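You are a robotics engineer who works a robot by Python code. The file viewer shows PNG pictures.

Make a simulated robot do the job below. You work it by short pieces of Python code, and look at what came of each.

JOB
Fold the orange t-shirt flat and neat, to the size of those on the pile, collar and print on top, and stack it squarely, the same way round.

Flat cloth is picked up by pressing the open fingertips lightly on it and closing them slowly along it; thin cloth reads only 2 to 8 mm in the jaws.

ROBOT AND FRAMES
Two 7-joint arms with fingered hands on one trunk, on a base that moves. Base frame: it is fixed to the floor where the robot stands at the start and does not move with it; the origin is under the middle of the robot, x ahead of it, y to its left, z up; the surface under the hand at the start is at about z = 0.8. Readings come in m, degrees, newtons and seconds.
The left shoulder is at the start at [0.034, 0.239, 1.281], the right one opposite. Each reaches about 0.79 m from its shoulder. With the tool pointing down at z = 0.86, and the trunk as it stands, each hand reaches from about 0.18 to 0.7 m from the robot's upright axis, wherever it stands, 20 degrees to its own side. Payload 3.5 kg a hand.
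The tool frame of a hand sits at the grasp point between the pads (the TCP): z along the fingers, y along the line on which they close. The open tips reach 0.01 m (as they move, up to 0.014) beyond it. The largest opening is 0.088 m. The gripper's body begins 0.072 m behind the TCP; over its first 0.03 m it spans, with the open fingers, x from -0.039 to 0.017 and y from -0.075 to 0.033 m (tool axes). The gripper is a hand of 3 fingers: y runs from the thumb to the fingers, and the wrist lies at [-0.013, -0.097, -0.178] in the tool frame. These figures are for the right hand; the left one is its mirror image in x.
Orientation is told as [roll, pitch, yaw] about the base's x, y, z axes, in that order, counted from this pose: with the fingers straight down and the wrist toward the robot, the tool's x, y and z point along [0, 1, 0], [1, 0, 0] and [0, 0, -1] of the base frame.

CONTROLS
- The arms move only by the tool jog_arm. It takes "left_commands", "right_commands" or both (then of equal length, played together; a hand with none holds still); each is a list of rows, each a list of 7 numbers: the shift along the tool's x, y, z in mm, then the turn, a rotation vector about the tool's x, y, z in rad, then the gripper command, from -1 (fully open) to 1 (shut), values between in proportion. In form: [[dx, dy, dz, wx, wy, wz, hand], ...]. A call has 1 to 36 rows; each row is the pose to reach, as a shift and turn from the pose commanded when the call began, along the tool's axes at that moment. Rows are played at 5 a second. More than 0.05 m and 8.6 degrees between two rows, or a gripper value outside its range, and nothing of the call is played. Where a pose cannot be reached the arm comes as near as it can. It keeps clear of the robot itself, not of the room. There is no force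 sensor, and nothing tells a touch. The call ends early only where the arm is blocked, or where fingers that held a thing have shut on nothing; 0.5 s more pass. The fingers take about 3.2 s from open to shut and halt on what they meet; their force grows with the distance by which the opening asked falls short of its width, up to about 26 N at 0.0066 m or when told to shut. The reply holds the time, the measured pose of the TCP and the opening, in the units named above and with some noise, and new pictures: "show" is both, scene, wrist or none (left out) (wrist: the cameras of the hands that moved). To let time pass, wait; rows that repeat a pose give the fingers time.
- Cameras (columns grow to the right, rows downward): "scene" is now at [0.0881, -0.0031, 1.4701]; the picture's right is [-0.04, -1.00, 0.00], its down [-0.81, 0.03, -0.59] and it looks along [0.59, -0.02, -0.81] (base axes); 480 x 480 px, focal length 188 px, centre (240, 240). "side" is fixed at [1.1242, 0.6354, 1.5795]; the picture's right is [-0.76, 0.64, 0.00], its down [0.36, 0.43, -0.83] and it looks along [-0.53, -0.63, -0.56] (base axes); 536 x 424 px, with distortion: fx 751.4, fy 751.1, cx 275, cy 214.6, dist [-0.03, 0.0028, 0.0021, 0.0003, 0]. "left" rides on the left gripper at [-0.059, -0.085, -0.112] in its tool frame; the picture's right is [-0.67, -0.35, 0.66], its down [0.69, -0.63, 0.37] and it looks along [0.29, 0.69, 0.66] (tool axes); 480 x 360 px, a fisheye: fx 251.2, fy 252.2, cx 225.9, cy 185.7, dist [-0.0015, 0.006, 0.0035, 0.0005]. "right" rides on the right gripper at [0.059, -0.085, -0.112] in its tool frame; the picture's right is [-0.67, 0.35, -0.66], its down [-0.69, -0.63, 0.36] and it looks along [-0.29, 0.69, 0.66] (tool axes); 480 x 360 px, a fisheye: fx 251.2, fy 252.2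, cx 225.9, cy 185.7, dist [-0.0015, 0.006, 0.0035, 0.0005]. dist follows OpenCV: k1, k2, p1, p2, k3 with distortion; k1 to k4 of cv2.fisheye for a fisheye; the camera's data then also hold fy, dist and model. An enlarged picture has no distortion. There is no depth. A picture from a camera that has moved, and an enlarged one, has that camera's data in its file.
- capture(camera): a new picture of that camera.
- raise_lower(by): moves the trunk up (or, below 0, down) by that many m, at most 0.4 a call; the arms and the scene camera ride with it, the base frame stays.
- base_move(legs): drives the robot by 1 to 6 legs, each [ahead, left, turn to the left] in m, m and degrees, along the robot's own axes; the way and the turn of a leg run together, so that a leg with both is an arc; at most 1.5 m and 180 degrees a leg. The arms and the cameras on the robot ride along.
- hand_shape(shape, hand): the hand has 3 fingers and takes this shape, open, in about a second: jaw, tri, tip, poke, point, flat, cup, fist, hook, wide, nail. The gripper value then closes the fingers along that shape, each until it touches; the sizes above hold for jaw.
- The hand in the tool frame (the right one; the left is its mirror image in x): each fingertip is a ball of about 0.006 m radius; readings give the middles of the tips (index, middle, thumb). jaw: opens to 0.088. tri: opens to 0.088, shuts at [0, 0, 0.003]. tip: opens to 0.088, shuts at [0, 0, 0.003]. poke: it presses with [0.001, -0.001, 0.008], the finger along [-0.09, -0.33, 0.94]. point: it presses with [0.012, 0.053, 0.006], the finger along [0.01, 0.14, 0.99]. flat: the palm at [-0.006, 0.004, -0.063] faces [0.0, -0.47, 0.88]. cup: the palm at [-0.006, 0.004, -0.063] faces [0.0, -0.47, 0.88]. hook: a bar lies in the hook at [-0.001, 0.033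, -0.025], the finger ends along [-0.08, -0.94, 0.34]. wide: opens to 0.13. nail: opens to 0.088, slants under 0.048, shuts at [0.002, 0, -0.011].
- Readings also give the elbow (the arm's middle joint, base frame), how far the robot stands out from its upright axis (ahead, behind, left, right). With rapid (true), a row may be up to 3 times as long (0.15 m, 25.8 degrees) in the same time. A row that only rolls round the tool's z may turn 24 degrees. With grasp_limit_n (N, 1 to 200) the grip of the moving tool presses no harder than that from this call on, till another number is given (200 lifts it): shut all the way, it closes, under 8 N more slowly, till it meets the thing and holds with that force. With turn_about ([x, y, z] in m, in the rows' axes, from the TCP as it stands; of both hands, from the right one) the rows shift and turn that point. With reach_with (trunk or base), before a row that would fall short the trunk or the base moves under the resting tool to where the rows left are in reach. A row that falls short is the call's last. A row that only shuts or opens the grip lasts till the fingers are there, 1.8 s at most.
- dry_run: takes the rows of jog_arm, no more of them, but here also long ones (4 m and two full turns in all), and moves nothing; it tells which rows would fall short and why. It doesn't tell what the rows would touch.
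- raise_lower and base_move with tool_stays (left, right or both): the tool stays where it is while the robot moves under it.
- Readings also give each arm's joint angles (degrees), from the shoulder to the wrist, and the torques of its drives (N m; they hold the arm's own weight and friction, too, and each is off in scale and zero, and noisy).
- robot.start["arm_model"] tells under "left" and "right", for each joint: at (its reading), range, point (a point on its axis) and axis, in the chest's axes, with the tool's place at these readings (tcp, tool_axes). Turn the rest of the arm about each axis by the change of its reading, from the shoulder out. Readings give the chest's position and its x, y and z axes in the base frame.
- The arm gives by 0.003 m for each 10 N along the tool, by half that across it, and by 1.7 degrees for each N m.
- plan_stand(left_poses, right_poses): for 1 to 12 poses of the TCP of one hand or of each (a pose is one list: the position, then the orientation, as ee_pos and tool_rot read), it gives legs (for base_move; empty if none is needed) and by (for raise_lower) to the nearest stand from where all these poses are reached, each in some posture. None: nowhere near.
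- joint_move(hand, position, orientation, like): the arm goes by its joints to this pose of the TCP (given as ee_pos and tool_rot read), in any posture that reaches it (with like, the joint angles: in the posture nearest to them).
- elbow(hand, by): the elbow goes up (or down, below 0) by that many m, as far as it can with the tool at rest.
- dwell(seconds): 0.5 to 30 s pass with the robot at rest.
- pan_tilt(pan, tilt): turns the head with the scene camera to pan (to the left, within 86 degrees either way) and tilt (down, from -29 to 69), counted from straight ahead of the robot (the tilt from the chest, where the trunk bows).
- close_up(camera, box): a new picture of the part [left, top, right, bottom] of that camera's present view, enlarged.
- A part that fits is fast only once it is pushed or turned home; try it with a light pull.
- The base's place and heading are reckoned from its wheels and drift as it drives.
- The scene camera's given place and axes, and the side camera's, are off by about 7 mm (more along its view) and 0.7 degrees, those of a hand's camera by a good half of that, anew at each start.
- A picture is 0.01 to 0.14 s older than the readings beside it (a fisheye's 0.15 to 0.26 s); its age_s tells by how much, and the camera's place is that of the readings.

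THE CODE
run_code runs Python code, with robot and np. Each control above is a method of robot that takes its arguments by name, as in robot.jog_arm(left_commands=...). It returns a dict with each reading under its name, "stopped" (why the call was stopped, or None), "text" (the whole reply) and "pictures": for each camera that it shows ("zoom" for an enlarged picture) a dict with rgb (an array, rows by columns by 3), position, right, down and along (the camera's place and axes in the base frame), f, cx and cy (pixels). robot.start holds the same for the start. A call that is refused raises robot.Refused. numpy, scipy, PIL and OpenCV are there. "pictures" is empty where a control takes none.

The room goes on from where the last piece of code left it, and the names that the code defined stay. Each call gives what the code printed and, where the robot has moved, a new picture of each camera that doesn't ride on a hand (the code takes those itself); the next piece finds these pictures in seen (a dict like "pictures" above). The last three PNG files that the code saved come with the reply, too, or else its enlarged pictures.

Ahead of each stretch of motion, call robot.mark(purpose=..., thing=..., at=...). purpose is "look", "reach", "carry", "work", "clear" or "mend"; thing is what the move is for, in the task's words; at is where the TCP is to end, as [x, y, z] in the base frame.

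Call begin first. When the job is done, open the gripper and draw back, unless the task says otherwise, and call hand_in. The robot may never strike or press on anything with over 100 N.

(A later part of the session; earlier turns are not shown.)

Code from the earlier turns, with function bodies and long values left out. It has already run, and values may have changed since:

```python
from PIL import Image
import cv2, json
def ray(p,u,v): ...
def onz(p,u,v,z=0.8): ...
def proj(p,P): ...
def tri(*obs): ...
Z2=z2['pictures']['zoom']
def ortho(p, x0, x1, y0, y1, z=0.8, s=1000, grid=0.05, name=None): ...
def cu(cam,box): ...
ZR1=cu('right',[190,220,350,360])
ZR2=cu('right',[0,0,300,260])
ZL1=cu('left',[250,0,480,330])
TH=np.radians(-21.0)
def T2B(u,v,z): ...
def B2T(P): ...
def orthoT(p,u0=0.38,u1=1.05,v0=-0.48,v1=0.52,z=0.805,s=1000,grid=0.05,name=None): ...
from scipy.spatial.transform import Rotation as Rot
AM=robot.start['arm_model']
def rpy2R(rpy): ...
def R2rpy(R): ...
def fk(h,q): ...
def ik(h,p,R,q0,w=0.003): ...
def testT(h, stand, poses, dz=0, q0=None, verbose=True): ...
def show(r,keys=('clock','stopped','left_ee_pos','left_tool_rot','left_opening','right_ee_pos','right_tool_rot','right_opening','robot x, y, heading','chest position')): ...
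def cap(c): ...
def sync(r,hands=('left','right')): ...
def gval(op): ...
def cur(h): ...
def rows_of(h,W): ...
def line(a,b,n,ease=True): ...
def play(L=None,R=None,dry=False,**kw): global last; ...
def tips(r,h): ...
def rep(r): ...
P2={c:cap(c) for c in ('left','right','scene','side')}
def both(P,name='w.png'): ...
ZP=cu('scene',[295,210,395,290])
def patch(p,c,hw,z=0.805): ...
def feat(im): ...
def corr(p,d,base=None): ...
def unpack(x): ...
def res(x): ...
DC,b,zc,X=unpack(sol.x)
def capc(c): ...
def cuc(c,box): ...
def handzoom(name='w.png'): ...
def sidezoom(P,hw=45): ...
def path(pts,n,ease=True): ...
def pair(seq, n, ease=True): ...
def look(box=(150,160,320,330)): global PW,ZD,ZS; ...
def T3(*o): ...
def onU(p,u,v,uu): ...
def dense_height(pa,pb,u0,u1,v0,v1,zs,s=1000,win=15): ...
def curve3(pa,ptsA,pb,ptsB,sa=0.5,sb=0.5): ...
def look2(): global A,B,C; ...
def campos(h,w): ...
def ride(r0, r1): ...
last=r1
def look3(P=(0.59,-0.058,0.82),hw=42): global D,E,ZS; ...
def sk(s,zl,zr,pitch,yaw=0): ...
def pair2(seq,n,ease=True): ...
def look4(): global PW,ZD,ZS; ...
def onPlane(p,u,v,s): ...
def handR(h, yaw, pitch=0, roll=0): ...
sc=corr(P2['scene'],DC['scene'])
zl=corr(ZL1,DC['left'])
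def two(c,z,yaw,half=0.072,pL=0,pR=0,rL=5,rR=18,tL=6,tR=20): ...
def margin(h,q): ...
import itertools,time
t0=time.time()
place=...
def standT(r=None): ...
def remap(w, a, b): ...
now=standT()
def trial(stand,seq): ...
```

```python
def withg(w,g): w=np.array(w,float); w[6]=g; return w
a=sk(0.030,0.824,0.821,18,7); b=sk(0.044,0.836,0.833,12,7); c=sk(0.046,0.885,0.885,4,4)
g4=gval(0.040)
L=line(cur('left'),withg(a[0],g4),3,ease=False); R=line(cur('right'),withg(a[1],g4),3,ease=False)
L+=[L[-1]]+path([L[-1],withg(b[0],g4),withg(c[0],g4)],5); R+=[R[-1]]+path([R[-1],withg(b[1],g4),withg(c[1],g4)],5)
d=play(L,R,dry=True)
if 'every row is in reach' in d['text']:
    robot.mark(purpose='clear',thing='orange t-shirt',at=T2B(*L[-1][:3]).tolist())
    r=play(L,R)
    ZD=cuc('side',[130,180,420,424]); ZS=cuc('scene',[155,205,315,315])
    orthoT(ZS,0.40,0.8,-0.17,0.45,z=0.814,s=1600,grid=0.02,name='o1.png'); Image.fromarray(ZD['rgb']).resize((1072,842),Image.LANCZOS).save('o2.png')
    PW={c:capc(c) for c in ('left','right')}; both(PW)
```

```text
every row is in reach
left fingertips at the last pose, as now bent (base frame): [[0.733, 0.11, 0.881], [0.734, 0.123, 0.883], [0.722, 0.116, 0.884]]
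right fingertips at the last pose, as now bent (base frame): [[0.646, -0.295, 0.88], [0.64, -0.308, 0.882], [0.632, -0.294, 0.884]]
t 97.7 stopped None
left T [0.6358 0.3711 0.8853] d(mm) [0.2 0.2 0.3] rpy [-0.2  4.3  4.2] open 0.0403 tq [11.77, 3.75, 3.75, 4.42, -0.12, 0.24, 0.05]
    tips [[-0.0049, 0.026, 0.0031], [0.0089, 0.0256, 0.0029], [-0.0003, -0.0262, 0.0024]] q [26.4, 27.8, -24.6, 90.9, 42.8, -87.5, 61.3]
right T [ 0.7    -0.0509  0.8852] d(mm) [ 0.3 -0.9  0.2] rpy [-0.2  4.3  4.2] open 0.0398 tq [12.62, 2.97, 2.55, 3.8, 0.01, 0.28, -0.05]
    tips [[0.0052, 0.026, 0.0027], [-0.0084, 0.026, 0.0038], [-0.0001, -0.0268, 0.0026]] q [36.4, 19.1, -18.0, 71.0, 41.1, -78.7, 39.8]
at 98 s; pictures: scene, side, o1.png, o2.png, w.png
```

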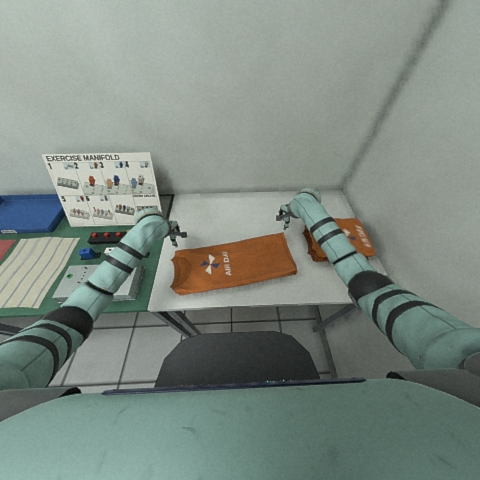

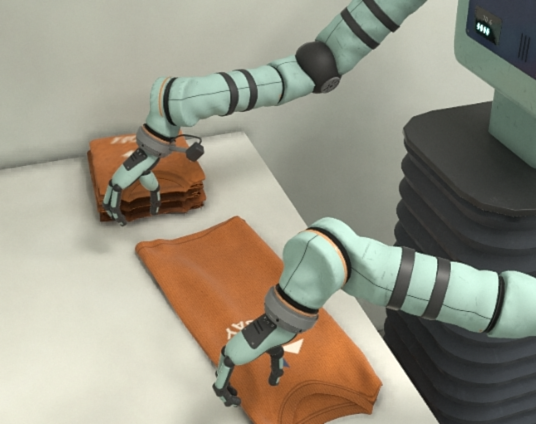

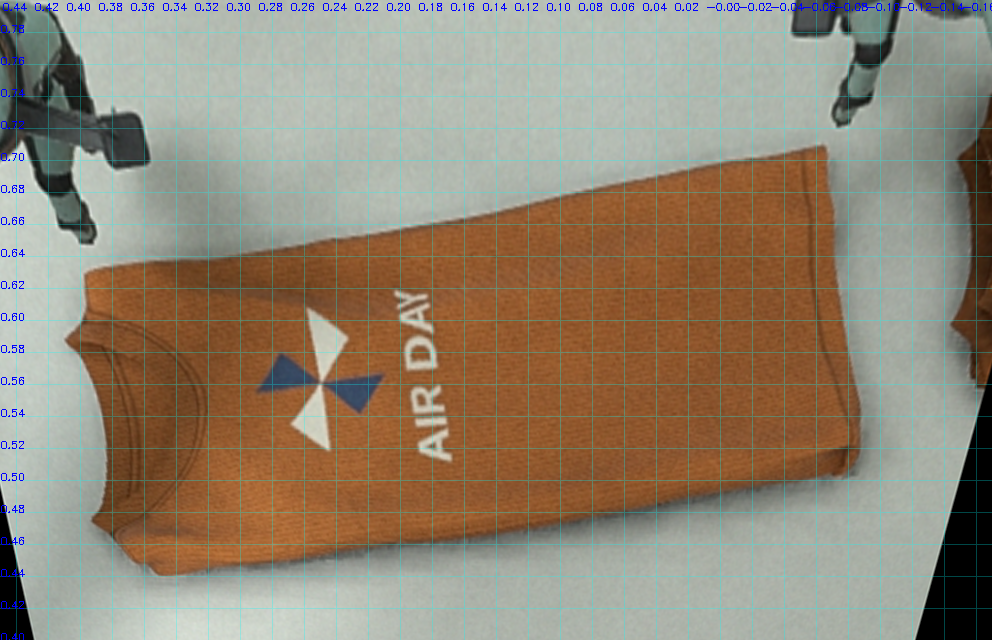

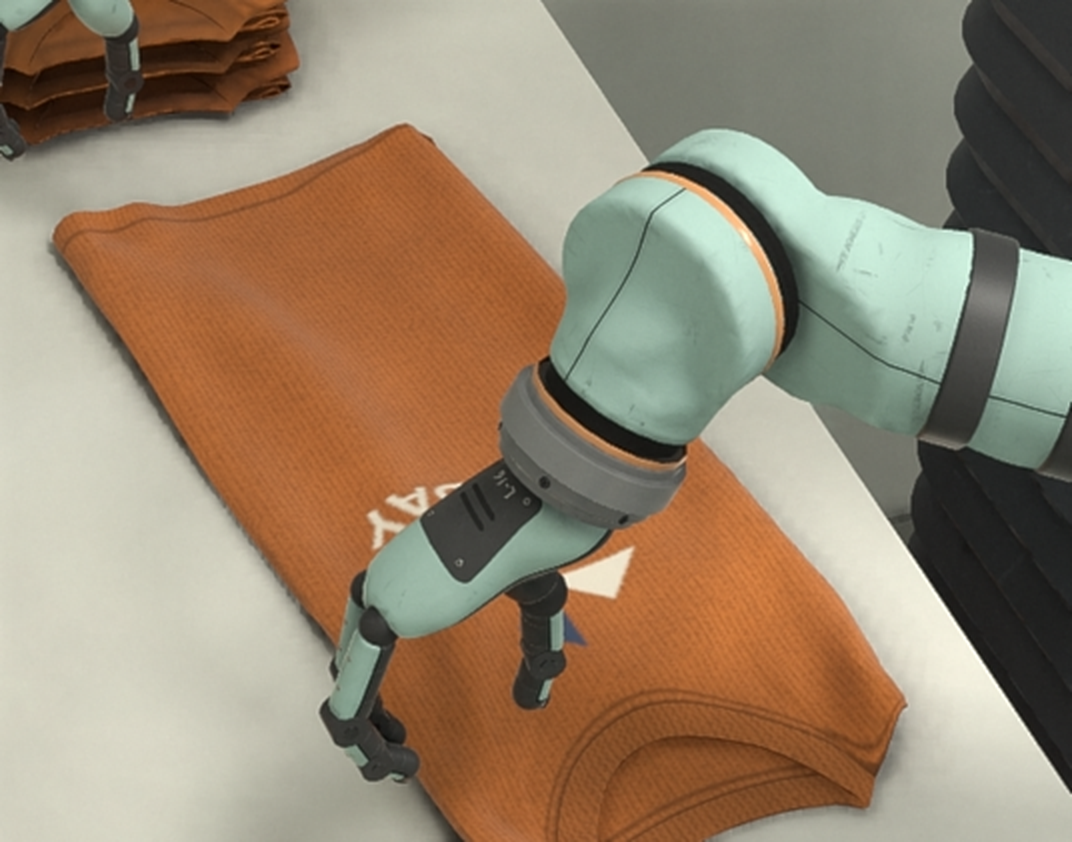

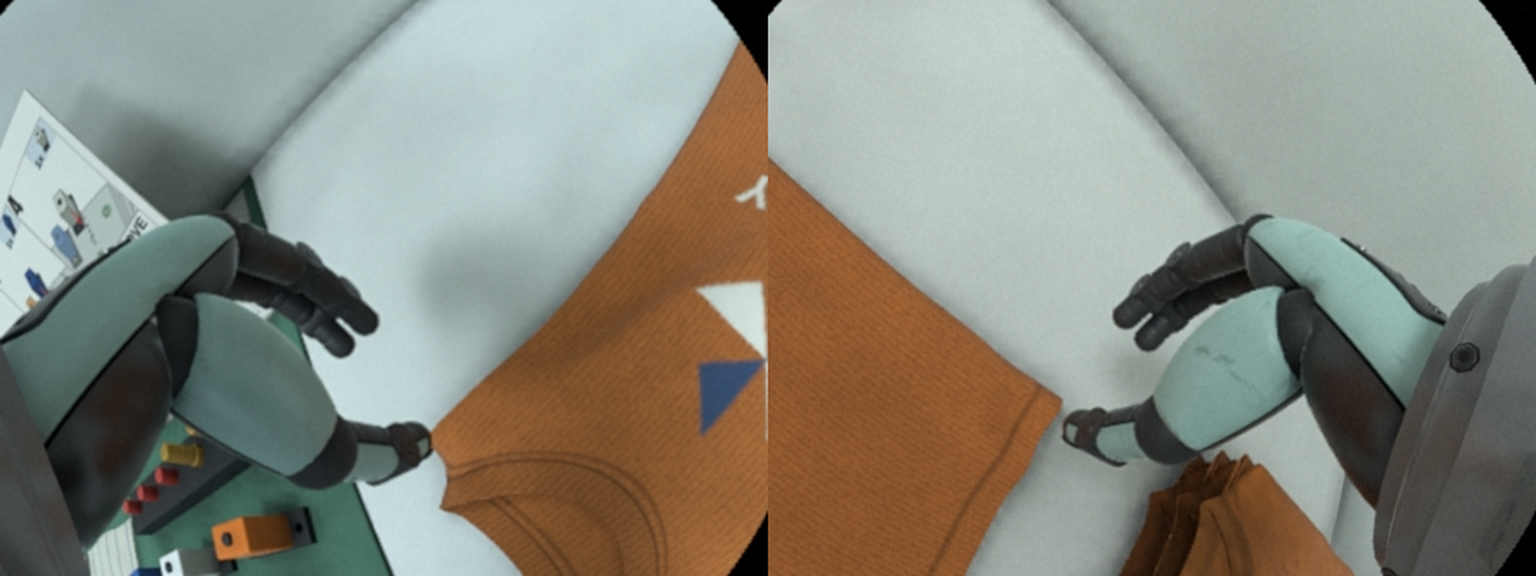

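```python
Sa=cuc('scene',[205,225,305,300]); Da=cuc('side',[130,205,330,365])
def dh(pa,pb,u0,u1,v0,v1,zs,s=2000,win=41):
    sc=[]
    for z in zs:
        a=orthoT(pa,u0,u1,v0,v1,z=z,s=s,grid=0).astype(np.float32).sum(2); b=orthoT(pb,u0,u1,v0,v1,z=z,s=s,grid=0).astype(np.float32).sum(2)
        hp=lambda x: np.clip(cv2.GaussianBlur(x,(0,0),1.5)-cv2.GaussianBlur(x,(0,0),6),-8,8)
        a,b=hp(a),hp(b); f=lambda x: cv2.blur(x,(win*2,win//2))
        sc.append(f(a*b)/np.sqrt(f(a*a)*f(b*b)+1e-3))
    sc=np.array(sc); return zs[sc.argmax(0)],sc.max(0)
H,Cf=dh(Sa,Da,0.44,0.73,-0.1,0.25,np.arange(0.802,0.84,0.001))
hm=cv2.applyColorMap(np.uint8((H-0.80)/0.04*255),cv2.COLORMAP_JET)[...,::-1].copy(); hm[Cf<0.3]=0
Image.fromarray(np.hstack([hm,orthoT(Sa,0.44,0.73,-0.1,0.25,z=0.815,s=2000,grid=0.02)])).save('o1.png')
Image.fromarray(Da['rgb']).resize((1072,842),Image.LANCZOS).save('o2.png')
Pp=cuc('side',[70,110,270,240]); Image.fromarray(Pp['rgb']).resize((1072,842),Image.LANCZOS).save('o3.png')
```

```text
at 98 s; pictures: o1.png, o2.png, o3.png
```

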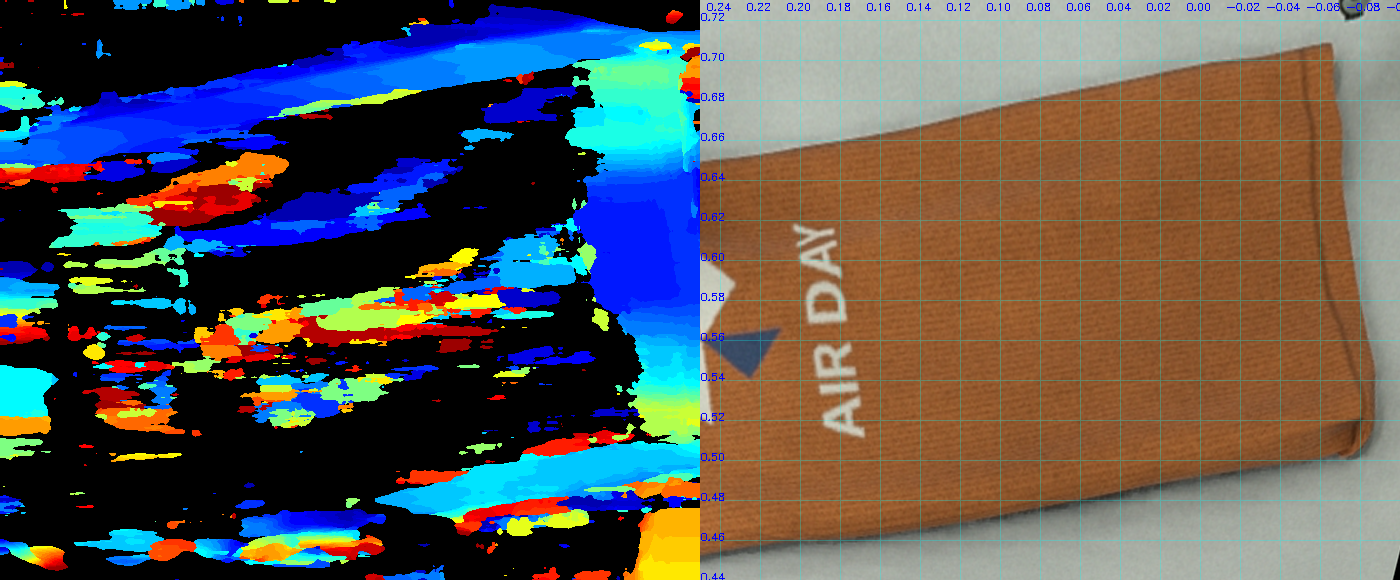

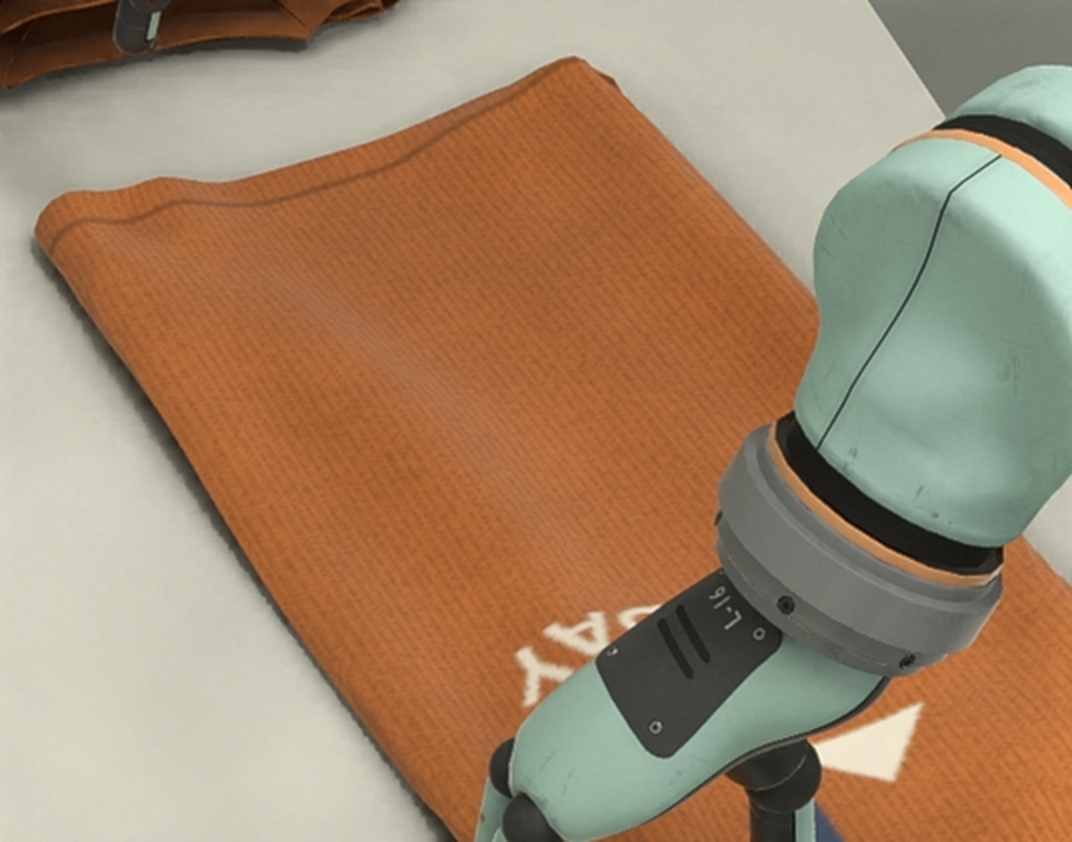

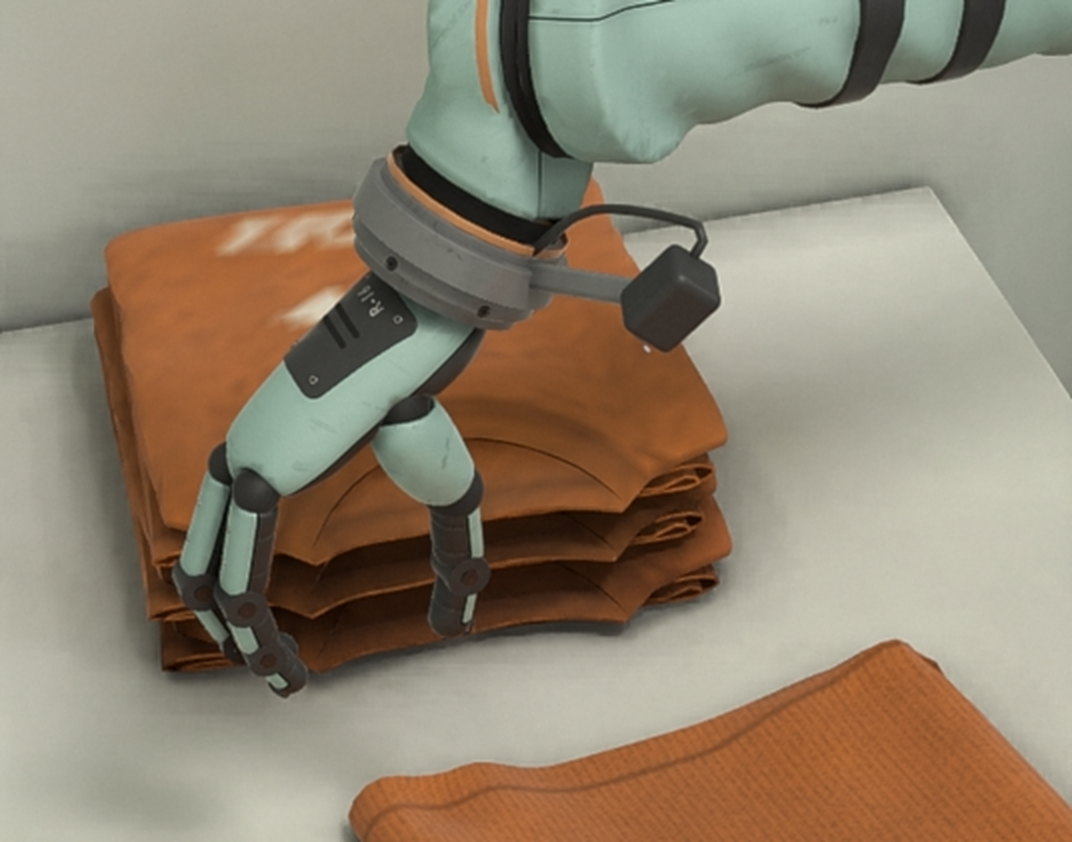

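```python
ZPc=corr(ZP,DC['scene']); Z2c=corr(Z2,DC['side']); ZR1c=corr(ZR1,DC['right'])
print('logo',T3((ZPc,266,215),(Z2c,265,141),(ZR1c,246,240)))
print('near fold corner',T3((ZPc,412,308),(Z2c,383,60),(ZR1c,253,445)))
print('far fold corner',T3((ZPc,320,122),(Z2c,88,101),(ZR1c,335,238)))
print('far shoulder',T3((ZPc,82,124),(Z2c,125,274)))
print('top by side',[B2T(onz(Z2c,*q,0.856))[:2] for q in [(125,274),(465,222),(215,296),(402,266)]])
print('table corner',B2T(onz(Pp,930/2,187/2,0.802)),B2T(onz(Pp,0,333/2,0.802)),B2T(onz(ZPc,245,0,0.802)),B2T(onz(ZPc,480,425,0.802)))
Cpk=np.array([0.564,0.156]); ypk=-81.2; ek=np.array([np.cos(np.radians(ypk)),np.sin(np.radians(ypk))])
def two(c,z,yaw,hL=0.073,hR=0.069,pL=0,pR=0,rL=0,rR=18,tL=0,tR=16,g=1):
    a=np.radians(yaw); l=np.array([-np.sin(a),np.cos(a)])
    return [*(np.array(c)+hL*l),z]+handR('left',yaw-tL,pL,rL)+[g],[*(np.array(c)-hR*l),z]+handR('right',yaw+tR,pR,rR)+[g]
pk=[two(Cpk,0.88,ypk),two(Cpk,0.812,ypk,pR=-1.5),two(Cpk-0.05*ek,0.9,ypk),two(Cpk-0.14*ek,1.03,ypk,tR=25,rR=20)]
print('cam gap',np.linalg.norm(campos('left',pk[1][0])-campos('right',pk[1][1])))
now=standT()
for stand in [(0.09,0.37,-36),(0.08,0.35,-36),(0.08,0.38,-42),(0.07,0.33,-36)]:
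    trial(stand,pk)
    a=testT('left',stand,[p[0][:6] for p in pk],q0=np.array([25,25,-18,85,75,-85,0.]),verbose=False); b=testT('right',stand,[p[1][:6] for p in pk],q0=np.array([25,0,-30,85,10,-90,90.]),verbose=False)
    print('   L',a[1][0].round(),'R',b[1][0].round(),b[-1][0].round())
pl=[two((0.65,v),z,-90,pL=p,pR=p,tR=25,rR=20) for v,z,p in ((-0.3,0.93,0),(-0.19,1.03,0),(-0.27,0.93,4),(-0.348,0.872,10))]
for stand in [(0.175,-0.04,-45),(0.175,-0.07,-45),(0.175,-0.04,-50)]:
    trial(stand,pl)
    a=testT('left',stand,[p[0][:6] for p in pl],q0=np.array([25,25,-18,85,75,-85,0.]),verbose=False); b=testT('right',stand,[p[1][:6] for p in pl],q0=np.array([25,0,-30,85,10,-90,90.]),verbose=False)
    print('   L',a[-1][0].round(),'R',b[1][0].round(),b[-1][0].round(),b[-1][3][3])
```

```text
logo (array([ 0.6405, -0.3025,  0.86  ]), array([0.0012, 0.0011, 0.0008]))
near fold corner (array([ 0.5499, -0.3779,  0.8626]), array([0.0017, 0.001 , 0.0013]))
far fold corner (array([ 0.7352, -0.3843,  0.8627]), array([0.0032, 0.0017, 0.0025]))
far shoulder (array([ 0.7425, -0.1785,  0.8596]), array([0.0009, 0.0009]))
top by side [array([ 0.7417, -0.1831]), array([ 0.5485, -0.1765]), array([ 0.6983, -0.1446]), array([ 0.594 , -0.1418])]
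table corner [ 0.3969 -0.4338  0.802 ] [ 0.7761 -0.4329  0.802 ] [ 0.9574 -0.4334  0.802 ] [ 0.4789 -0.4365  0.802 ]
cam gap 0.08747242676594096
(0.09, 0.37, -36) ['every row is in reach']
   L [ 37.  16. -19.  52.  66. -60. -24.] R [ 25.  -9. -42.  67.  -6. -79. 115.] [  30.  -21.  -49.   98.   21. -130.  124.]
(0.08, 0.35, -36) ['every row is in reach']
   L [ 36.  18. -18.  54.  68. -62. -26.] R [ 27. -11. -44.  63.  -5. -80. 119.] [  35.  -21.  -52.   93.   26. -132.  132.]
(0.08, 0.38, -42) ['every row is in reach']
   L [ 33.  21. -16.  57.  66. -61. -21.] R [ 33. -12. -46.  57.  -2. -75. 115.] [  36.  -21.  -51.   92.   26. -126.  125.]
(0.07, 0.33, -36) ['every row is in reach']
   L [ 34.  20. -16.  55.  70. -63. -28.] R [ 31. -13. -48.  58.  -3. -81. 124.] [  42.  -21.  -54.   88.   33. -133.  140.]
(0.175, -0.04, -45) ['every row is in reach']
   L [ 55.  18. -28.  36.  74. -69. -17.] R [  40.  -21.  -47.   87.   24. -125.  127.] [ 42.   1. -45.  68.  31. -83. 108.] [ 0.2005 -0.3429  1.0565]
(0.175, -0.07, -45) ['every row is in reach']
   L [ 48.  22. -25.  49.  73. -75. -12.] R [  44.  -21.  -52.   85.   31. -129.  137.] [ 45.   2. -54.  70.  35. -85. 117.] [ 0.2063 -0.3788  1.0641]
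(0.175, -0.04, -50) ['every row is in reach']
   L [ 47.  24. -23.  49.  72. -74. -10.] R [  46.  -21.  -51.   83.   30. -123.  130.] [ 49.  -2. -52.  61.  34. -78. 108.] [ 0.2016 -0.3407  1.0769]
at 98 s; pictures: scene, side
```

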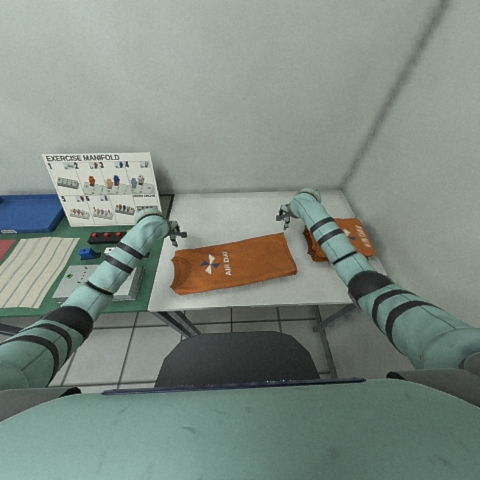

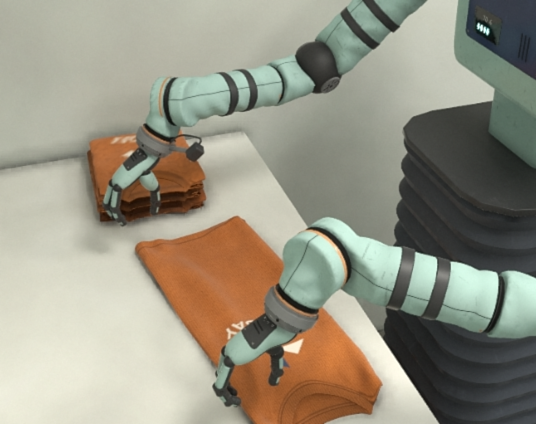

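```python
SP=(0.085,0.36,-36.0); g5=gval(0.072)
hov=two(Cpk,0.89,ypk,g=g5)
now=standT()
L=line(cur('left'),remap(hov[0],SP,now),11); R=line(cur('right'),remap(hov[1],SP,now),11)
for i,(a,b) in enumerate(zip(L,R)):
    a[2]+=0.012*np.sin(np.pi*(i+1)/11); b[2]+=0.012*np.sin(np.pi*(i+1)/11)
print(L[-1],R[-1],min(np.linalg.norm(campos('left',a)-campos('right',b)) for a,b in zip(L,R)))
d=play(L,R,dry=True)
def leg(a,b):
    dth=np.radians(b[2]-a[2])
    dd=Rot.from_euler('z',-np.radians(a[2])-dth/2).as_matrix()[:2,:2]@(np.array(b[:2])-a[:2])/np.sinc(dth/2/np.pi)
    return [float(dd[0]),float(dd[1]),float(np.degrees(dth))]
def drive(*stands):
    global last
    r0=last; s=[standT()]+list(stands)
    r1=robot.base_move(legs=[leg(a,b) for a,b in zip(s[:-1],s[1:])]); ride(r0,r1); last=r1; rep(r1); print('stand',np.round(standT(),4)); return r1
if 'every row is in reach' in d['text']:
    robot.mark(purpose='reach',thing='orange t-shirt',at=T2B(*pk[1][0][:3]).tolist())
    r=play(L,R)
    if not r['stopped']:
        r=drive(SP)
        PW={c:capc(c) for c in ('left','right')}; both(PW)
        sc=capc('scene'); uv=proj(sc,T2B(0.565,0.16,0.81))[0]
        ZS=cuc('scene',[int(uv[0]-90),int(uv[1]-90),int(uv[0]+90),int(uv[1]+90)])
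        orthoT(ZS,0.38,0.8,-0.17,0.45,z=0.814,s=1600,grid=0.02,name='o1.png')
```

```text
[  0.6778   0.3175   0.89     0.       0.     -45.2     -0.6364] [  0.5771   0.2174   0.89    18.       0.     -29.2     -0.6364] 0.08674236411724114
every row is in reach
left fingertips at the last pose, as now bent (base frame): [[0.753, 0.027, 0.887], [0.766, 0.033, 0.887], [0.736, 0.078, 0.888]]
right fingertips at the last pose, as now bent (base frame): [[0.638, -0.021, 0.889], [0.628, -0.029, 0.885], [0.601, 0.017, 0.887]]
t 100.7 stopped None
left T [0.6787 0.3185 0.8898] d(mm) [ 0.9  1.  -0.2] rpy [ -0.3   0.2 -45.1] open 0.0708 tq [14.07, 4.22, 3.86, 4.12, 0.24, 0.36, 0.06]
    tips [[-0.0051, 0.042, 0.0033], [0.0101, 0.0422, 0.0025], [0.0002, -0.0428, 0.0021]] q [39.3, 29.7, -30.8, 70.5, 75.4, -67.0, -4.8]
right T [0.5773 0.2181 0.8905] d(mm) [0.2 0.6 0.5] rpy [ 17.7   0.2 -29. ] open 0.0728 tq [9.46, -3.19, 2.32, 3.96, -0.3, 0.05, -0.04]
    tips [[0.0045, 0.0421, 0.0025], [-0.0096, 0.0409, 0.0027], [0.0001, -0.0432, 0.0031]] q [34.7, -1.5, -50.5, 81.9, 19.6, -102.5, 126.9]
t 103.0 stopped None
left T [0.634  0.1521 0.8896] d(mm) [ 3.5  4.1 -0.4] rpy [ -0.2   0.4 -82.6] open 0.0708 tq [13.52, 5.28, 4.19, 4.09, 0.23, 0.41, 0.01]
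    tips [[-0.0051, 0.042, 0.0033], [0.0101, 0.0422, 0.0025], [0.0002, -0.0428, 0.0021]] q [39.4, 29.6, -30.9, 70.4, 75.3, -67.0, -4.7]
right T [0.4925 0.1336 0.89  ] d(mm) [3.  3.1 0. ] rpy [ 17.8   0.3 -66.5] open 0.0728 tq [9.31, -4.15, 1.97, 3.9, -0.39, -0.03, 0.01]
    tips [[0.0045, 0.0421, 0.0025], [-0.0096, 0.0409, 0.0027], [0.0001, -0.0432, 0.0031]] q [34.7, -1.3, -50.4, 82.0, 19.7, -102.4, 126.7]
stand [  0.0853   0.3571 -37.7   ]
at 103 s; pictures: scene, side, w.png, o1.png
```

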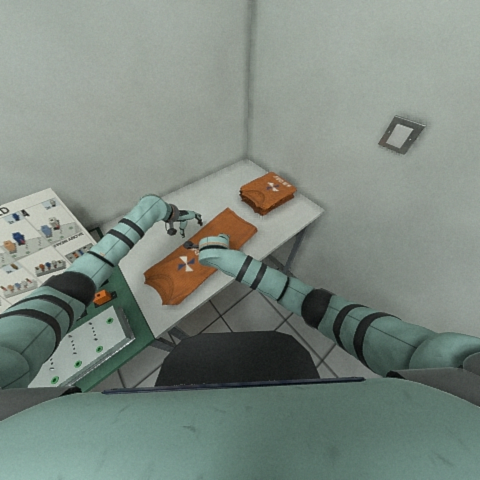

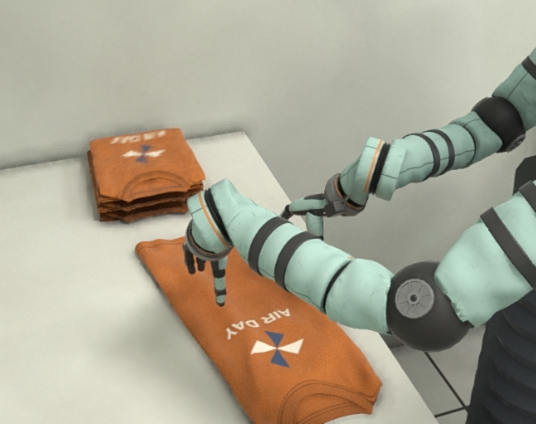

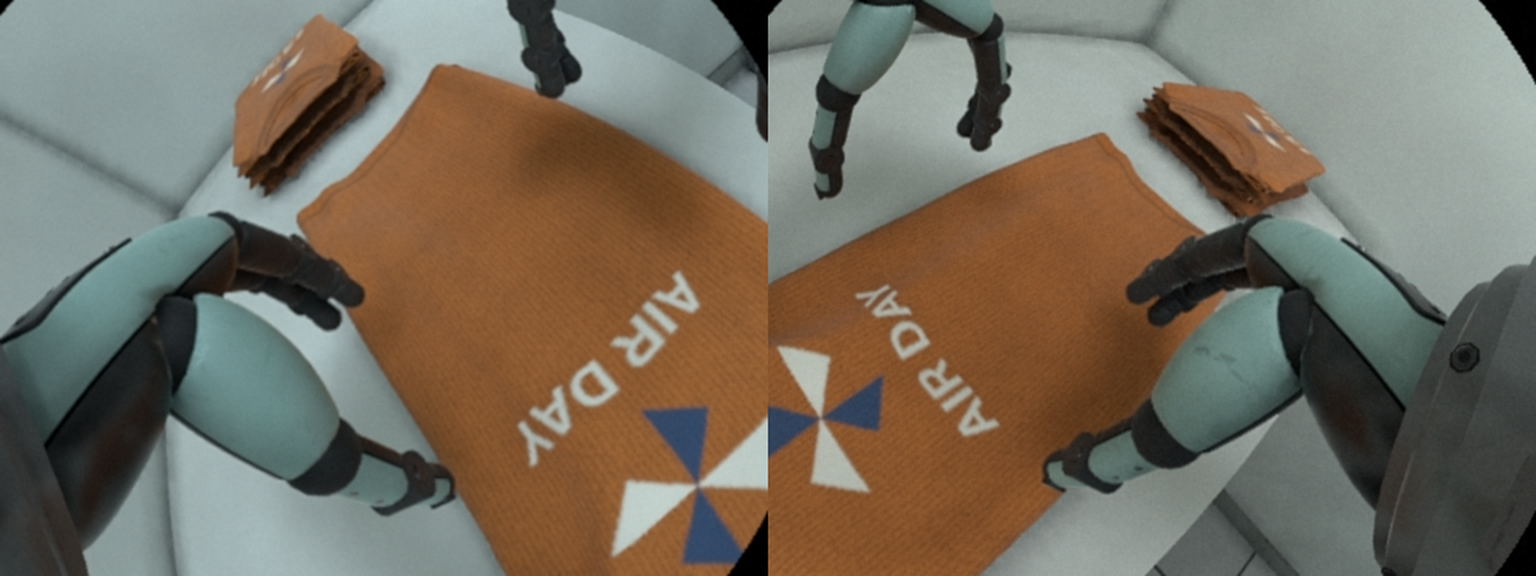

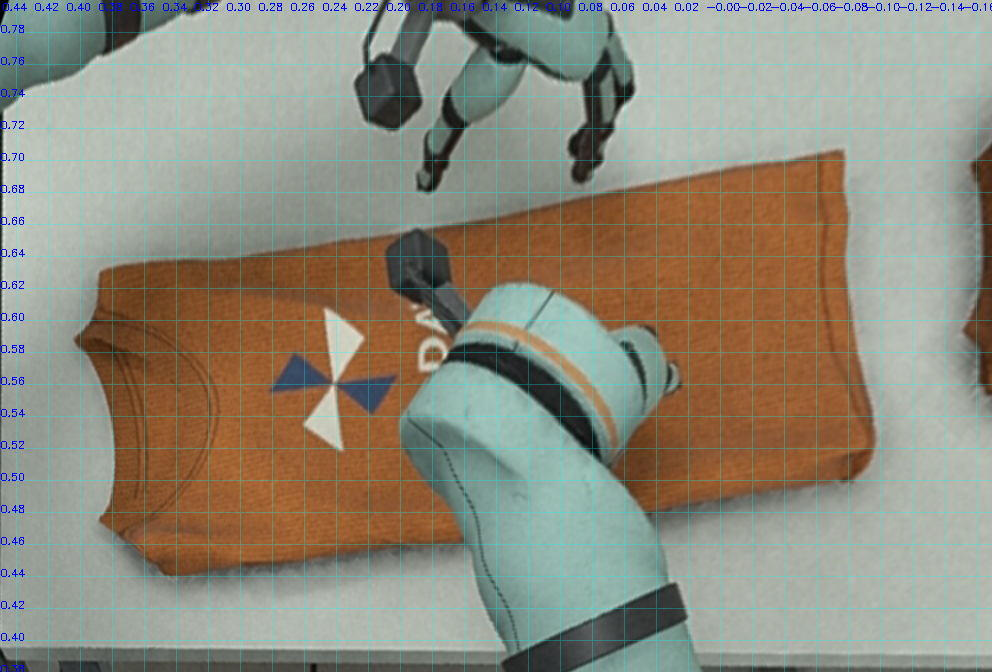

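```python
print('logo',T3((PW['left'],698/1.6,487/1.6),(PW['right'],(820-768)/1.6,419/1.6)))
print('A foot',T3((PW['left'],681/1.6,272/1.6),(PW['right'],(998-768)/1.6,425/1.6)))
print('Y top',T3((PW['left'],527/1.6,467/1.6),(PW['right'],(857-768)/1.6,297/1.6)))
a=orthoT(PW['left'],0.42,0.74,-0.12,0.3,z=0.816,s=1800,grid=0.02); b=orthoT(PW['right'],0.42,0.74,-0.12,0.3,z=0.816,s=1800,grid=0.02)
Cpk=np.array([0.564,0.148]); pk=two(Cpk,0.816,ypk,pR=-1.5,g=g5)
for im in (a,b):
    for h,w in zip(('left','right'),pk):
        for t in last[h+'_fingertips']:
            P=np.array(w[:3])+rpy2R(w[3:6])@np.array(t); cv2.circle(im,(int((0.3-P[1])*1800),int((0.74-P[0])*1800)),11,(255,255,0),2)
Image.fromarray(np.hstack([a,b])).save('o1.png')
```

```text
logo (array([0.5587, 0.2427, 0.8137]), array([0.0001, 0.0001]))
A foot (array([0.5113, 0.1615, 0.8107]), array([0.0001, 0.0001]))
Y top (array([0.6246, 0.1934, 0.7993]), array([0.0005, 0.0005]))
at 103 s; pictures: o1.png
```

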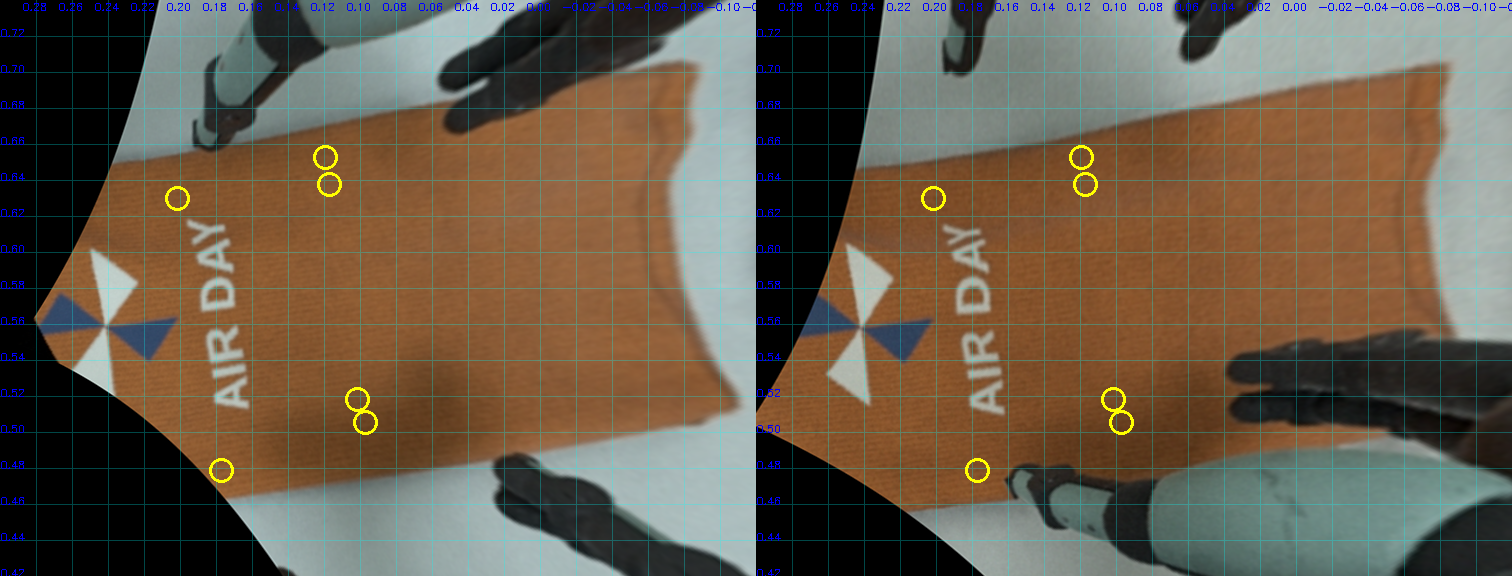

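```python
sync(last)
pk=two(Cpk,0.8135,ypk,pR=-1.5,g=g5)
L=line(cur('left'),pk[0],7); R=line(cur('right'),pk[1],7)
robot.mark(purpose='reach',thing='orange t-shirt',at=T2B(*pk[0][:3]).tolist())
r=play(L,R)
for h in ('left','right'): print(h,tips(r,h))
PW={c:capc(c) for c in ('left','right')}; both(PW)
```

```text
t 104.8 stopped None
left T [0.6359 0.1609 0.8147] d(mm) [-0.3  1.7  1.2] rpy [ -0.3  -0.3 -81.1] open 0.0708 tq [12.11, 4.13, 2.71, 2.41, 0.07, -0.02, -0.03]
    tips [[-0.0051, 0.042, 0.0033], [0.0101, 0.0427, 0.0029], [0.0002, -0.0428, 0.0021]] q [37.4, 24.2, -31.0, 56.4, 73.5, -54.7, -18.9]
right T [0.4954 0.1387 0.815 ] d(mm) [-0.4  1.3  1.5] rpy [ 18.1  -1.6 -65.1] open 0.0728 tq [8.91, -3.8, 2.2, 3.04, -0.04, 0.06, -0.05]
    tips [[0.0045, 0.0421, 0.0025], [-0.009, 0.0425, 0.003], [0.0001, -0.0432, 0.0031]] q [36.0, -1.6, -59.1, 66.8, 11.8, -85.1, 130.2]
left [[0.6373 0.1186 0.8116]
 [0.6525 0.1202 0.812 ]
 [0.6295 0.2032 0.8124]]
right [[0.5177 0.1027 0.8152]
 [0.5064 0.0969 0.8105]
 [0.4782 0.1783 0.8109]]
at 105 s; pictures: scene, side, w.png
```

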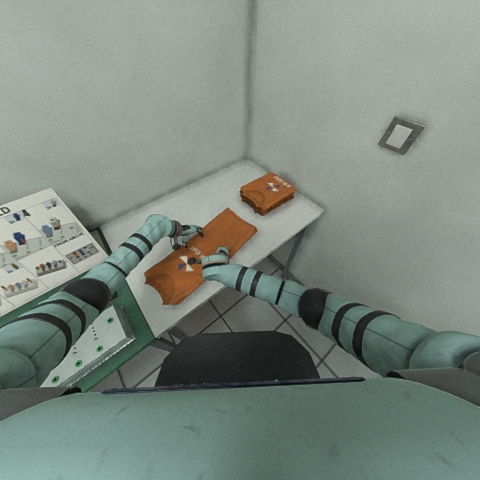

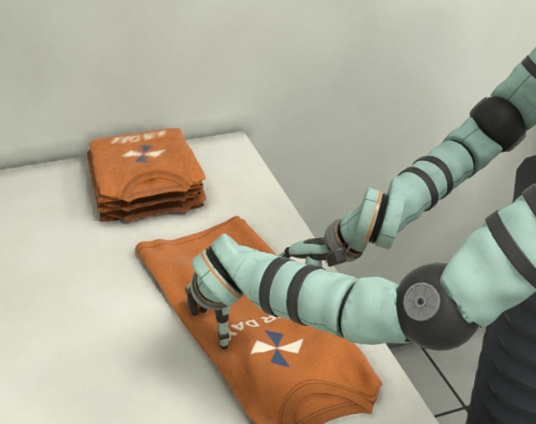

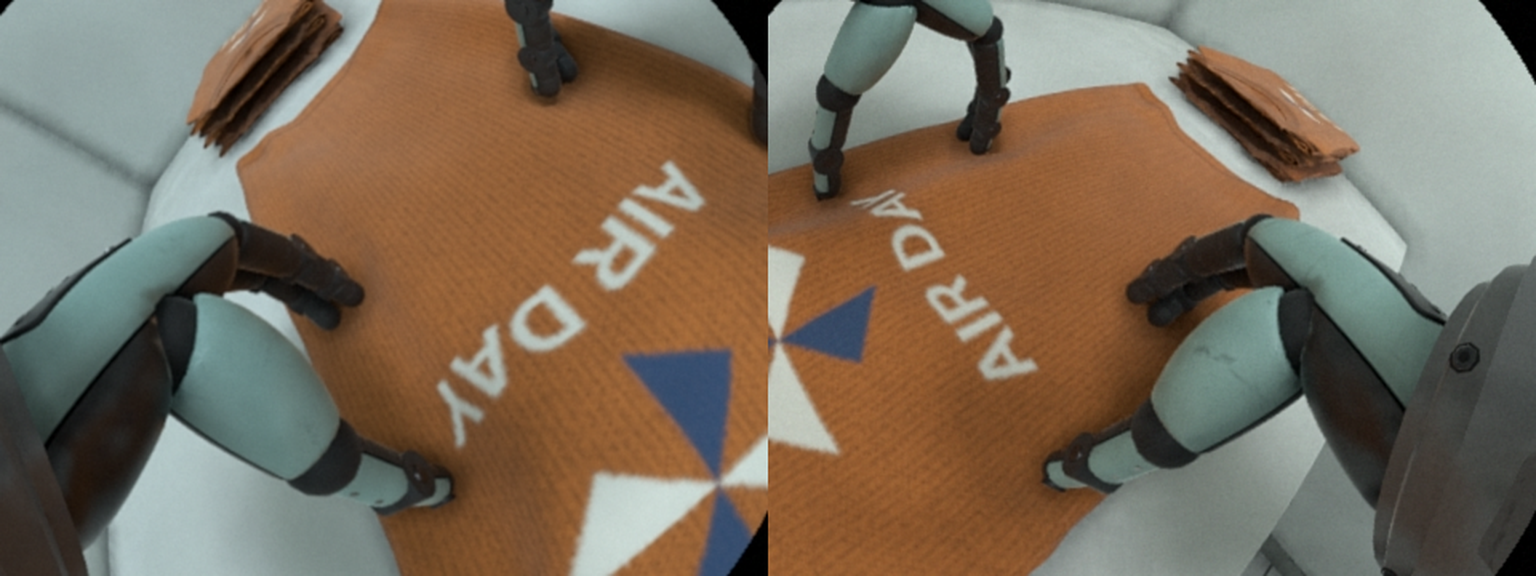

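```python
pk=two(Cpk,0.8118,ypk,pR=-1.5,g=1)
L=line(cur('left'),pk[0],17,ease=False); R=line(cur('right'),pk[1],17,ease=False)
for W in (L,R):
    for w in W: w[2]=min(w[2],0.8126)
robot.mark(purpose='work',thing='orange t-shirt',at=T2B(*pk[0][:3]).tolist())
r=play(L,R)
def look5(c=(0.565,0.16,0.82),hw=80):
    global PW,ZS,ZD
    PW={k_:capc(k_) for k_ in ('left','right')}; both(PW)
    sc=capc('scene'); uv=proj(sc,T2B(*c))[0]
    ZS=cuc('scene',[int(uv[0]-hw),int(uv[1]-hw),int(uv[0]+hw),int(uv[1]+hw)]); Image.fromarray(ZS['rgb']).resize((900,900),Image.LANCZOS).save('o1.png')
    ZD=sidezoom(c,hw*1.5); Image.fromarray(ZD['rgb']).resize((1072,842),Image.LANCZOS).save('o2.png')
look5()
```

```text
t 111.8 stopped None
left T [0.6359 0.1603 0.8142] d(mm) [-0.3  1.2  2.4] rpy [ -0.3  -0.2 -81.2] open 0.0081 tq [11.92, 5.05, 2.15, 1.96, -0.17, 0.02, -0.09]
    tips [[-0.0054, 0.0098, 0.0028], [0.0078, 0.0096, 0.0021], [0.0006, -0.0054, 0.0014]] q [37.7, 24.0, -31.0, 55.9, 73.6, -54.7, -19.1]
right T [0.4959 0.1391 0.8142] d(mm) [0.1 1.7 2.4] rpy [ 18.1  -1.6 -65. ] open 0.0095 tq [7.19, -2.36, 1.92, 2.91, 0.24, -0.1, -0.08]
    tips [[0.0018, 0.0108, 0.003], [-0.009, 0.0095, 0.0024], [0.0003, -0.0048, 0.0008]] q [37.1, -1.1, -60.7, 66.4, 13.3, -85.1, 131.6]
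at 112 s; pictures: scene, side, w.png, o1.png, o2.png
```

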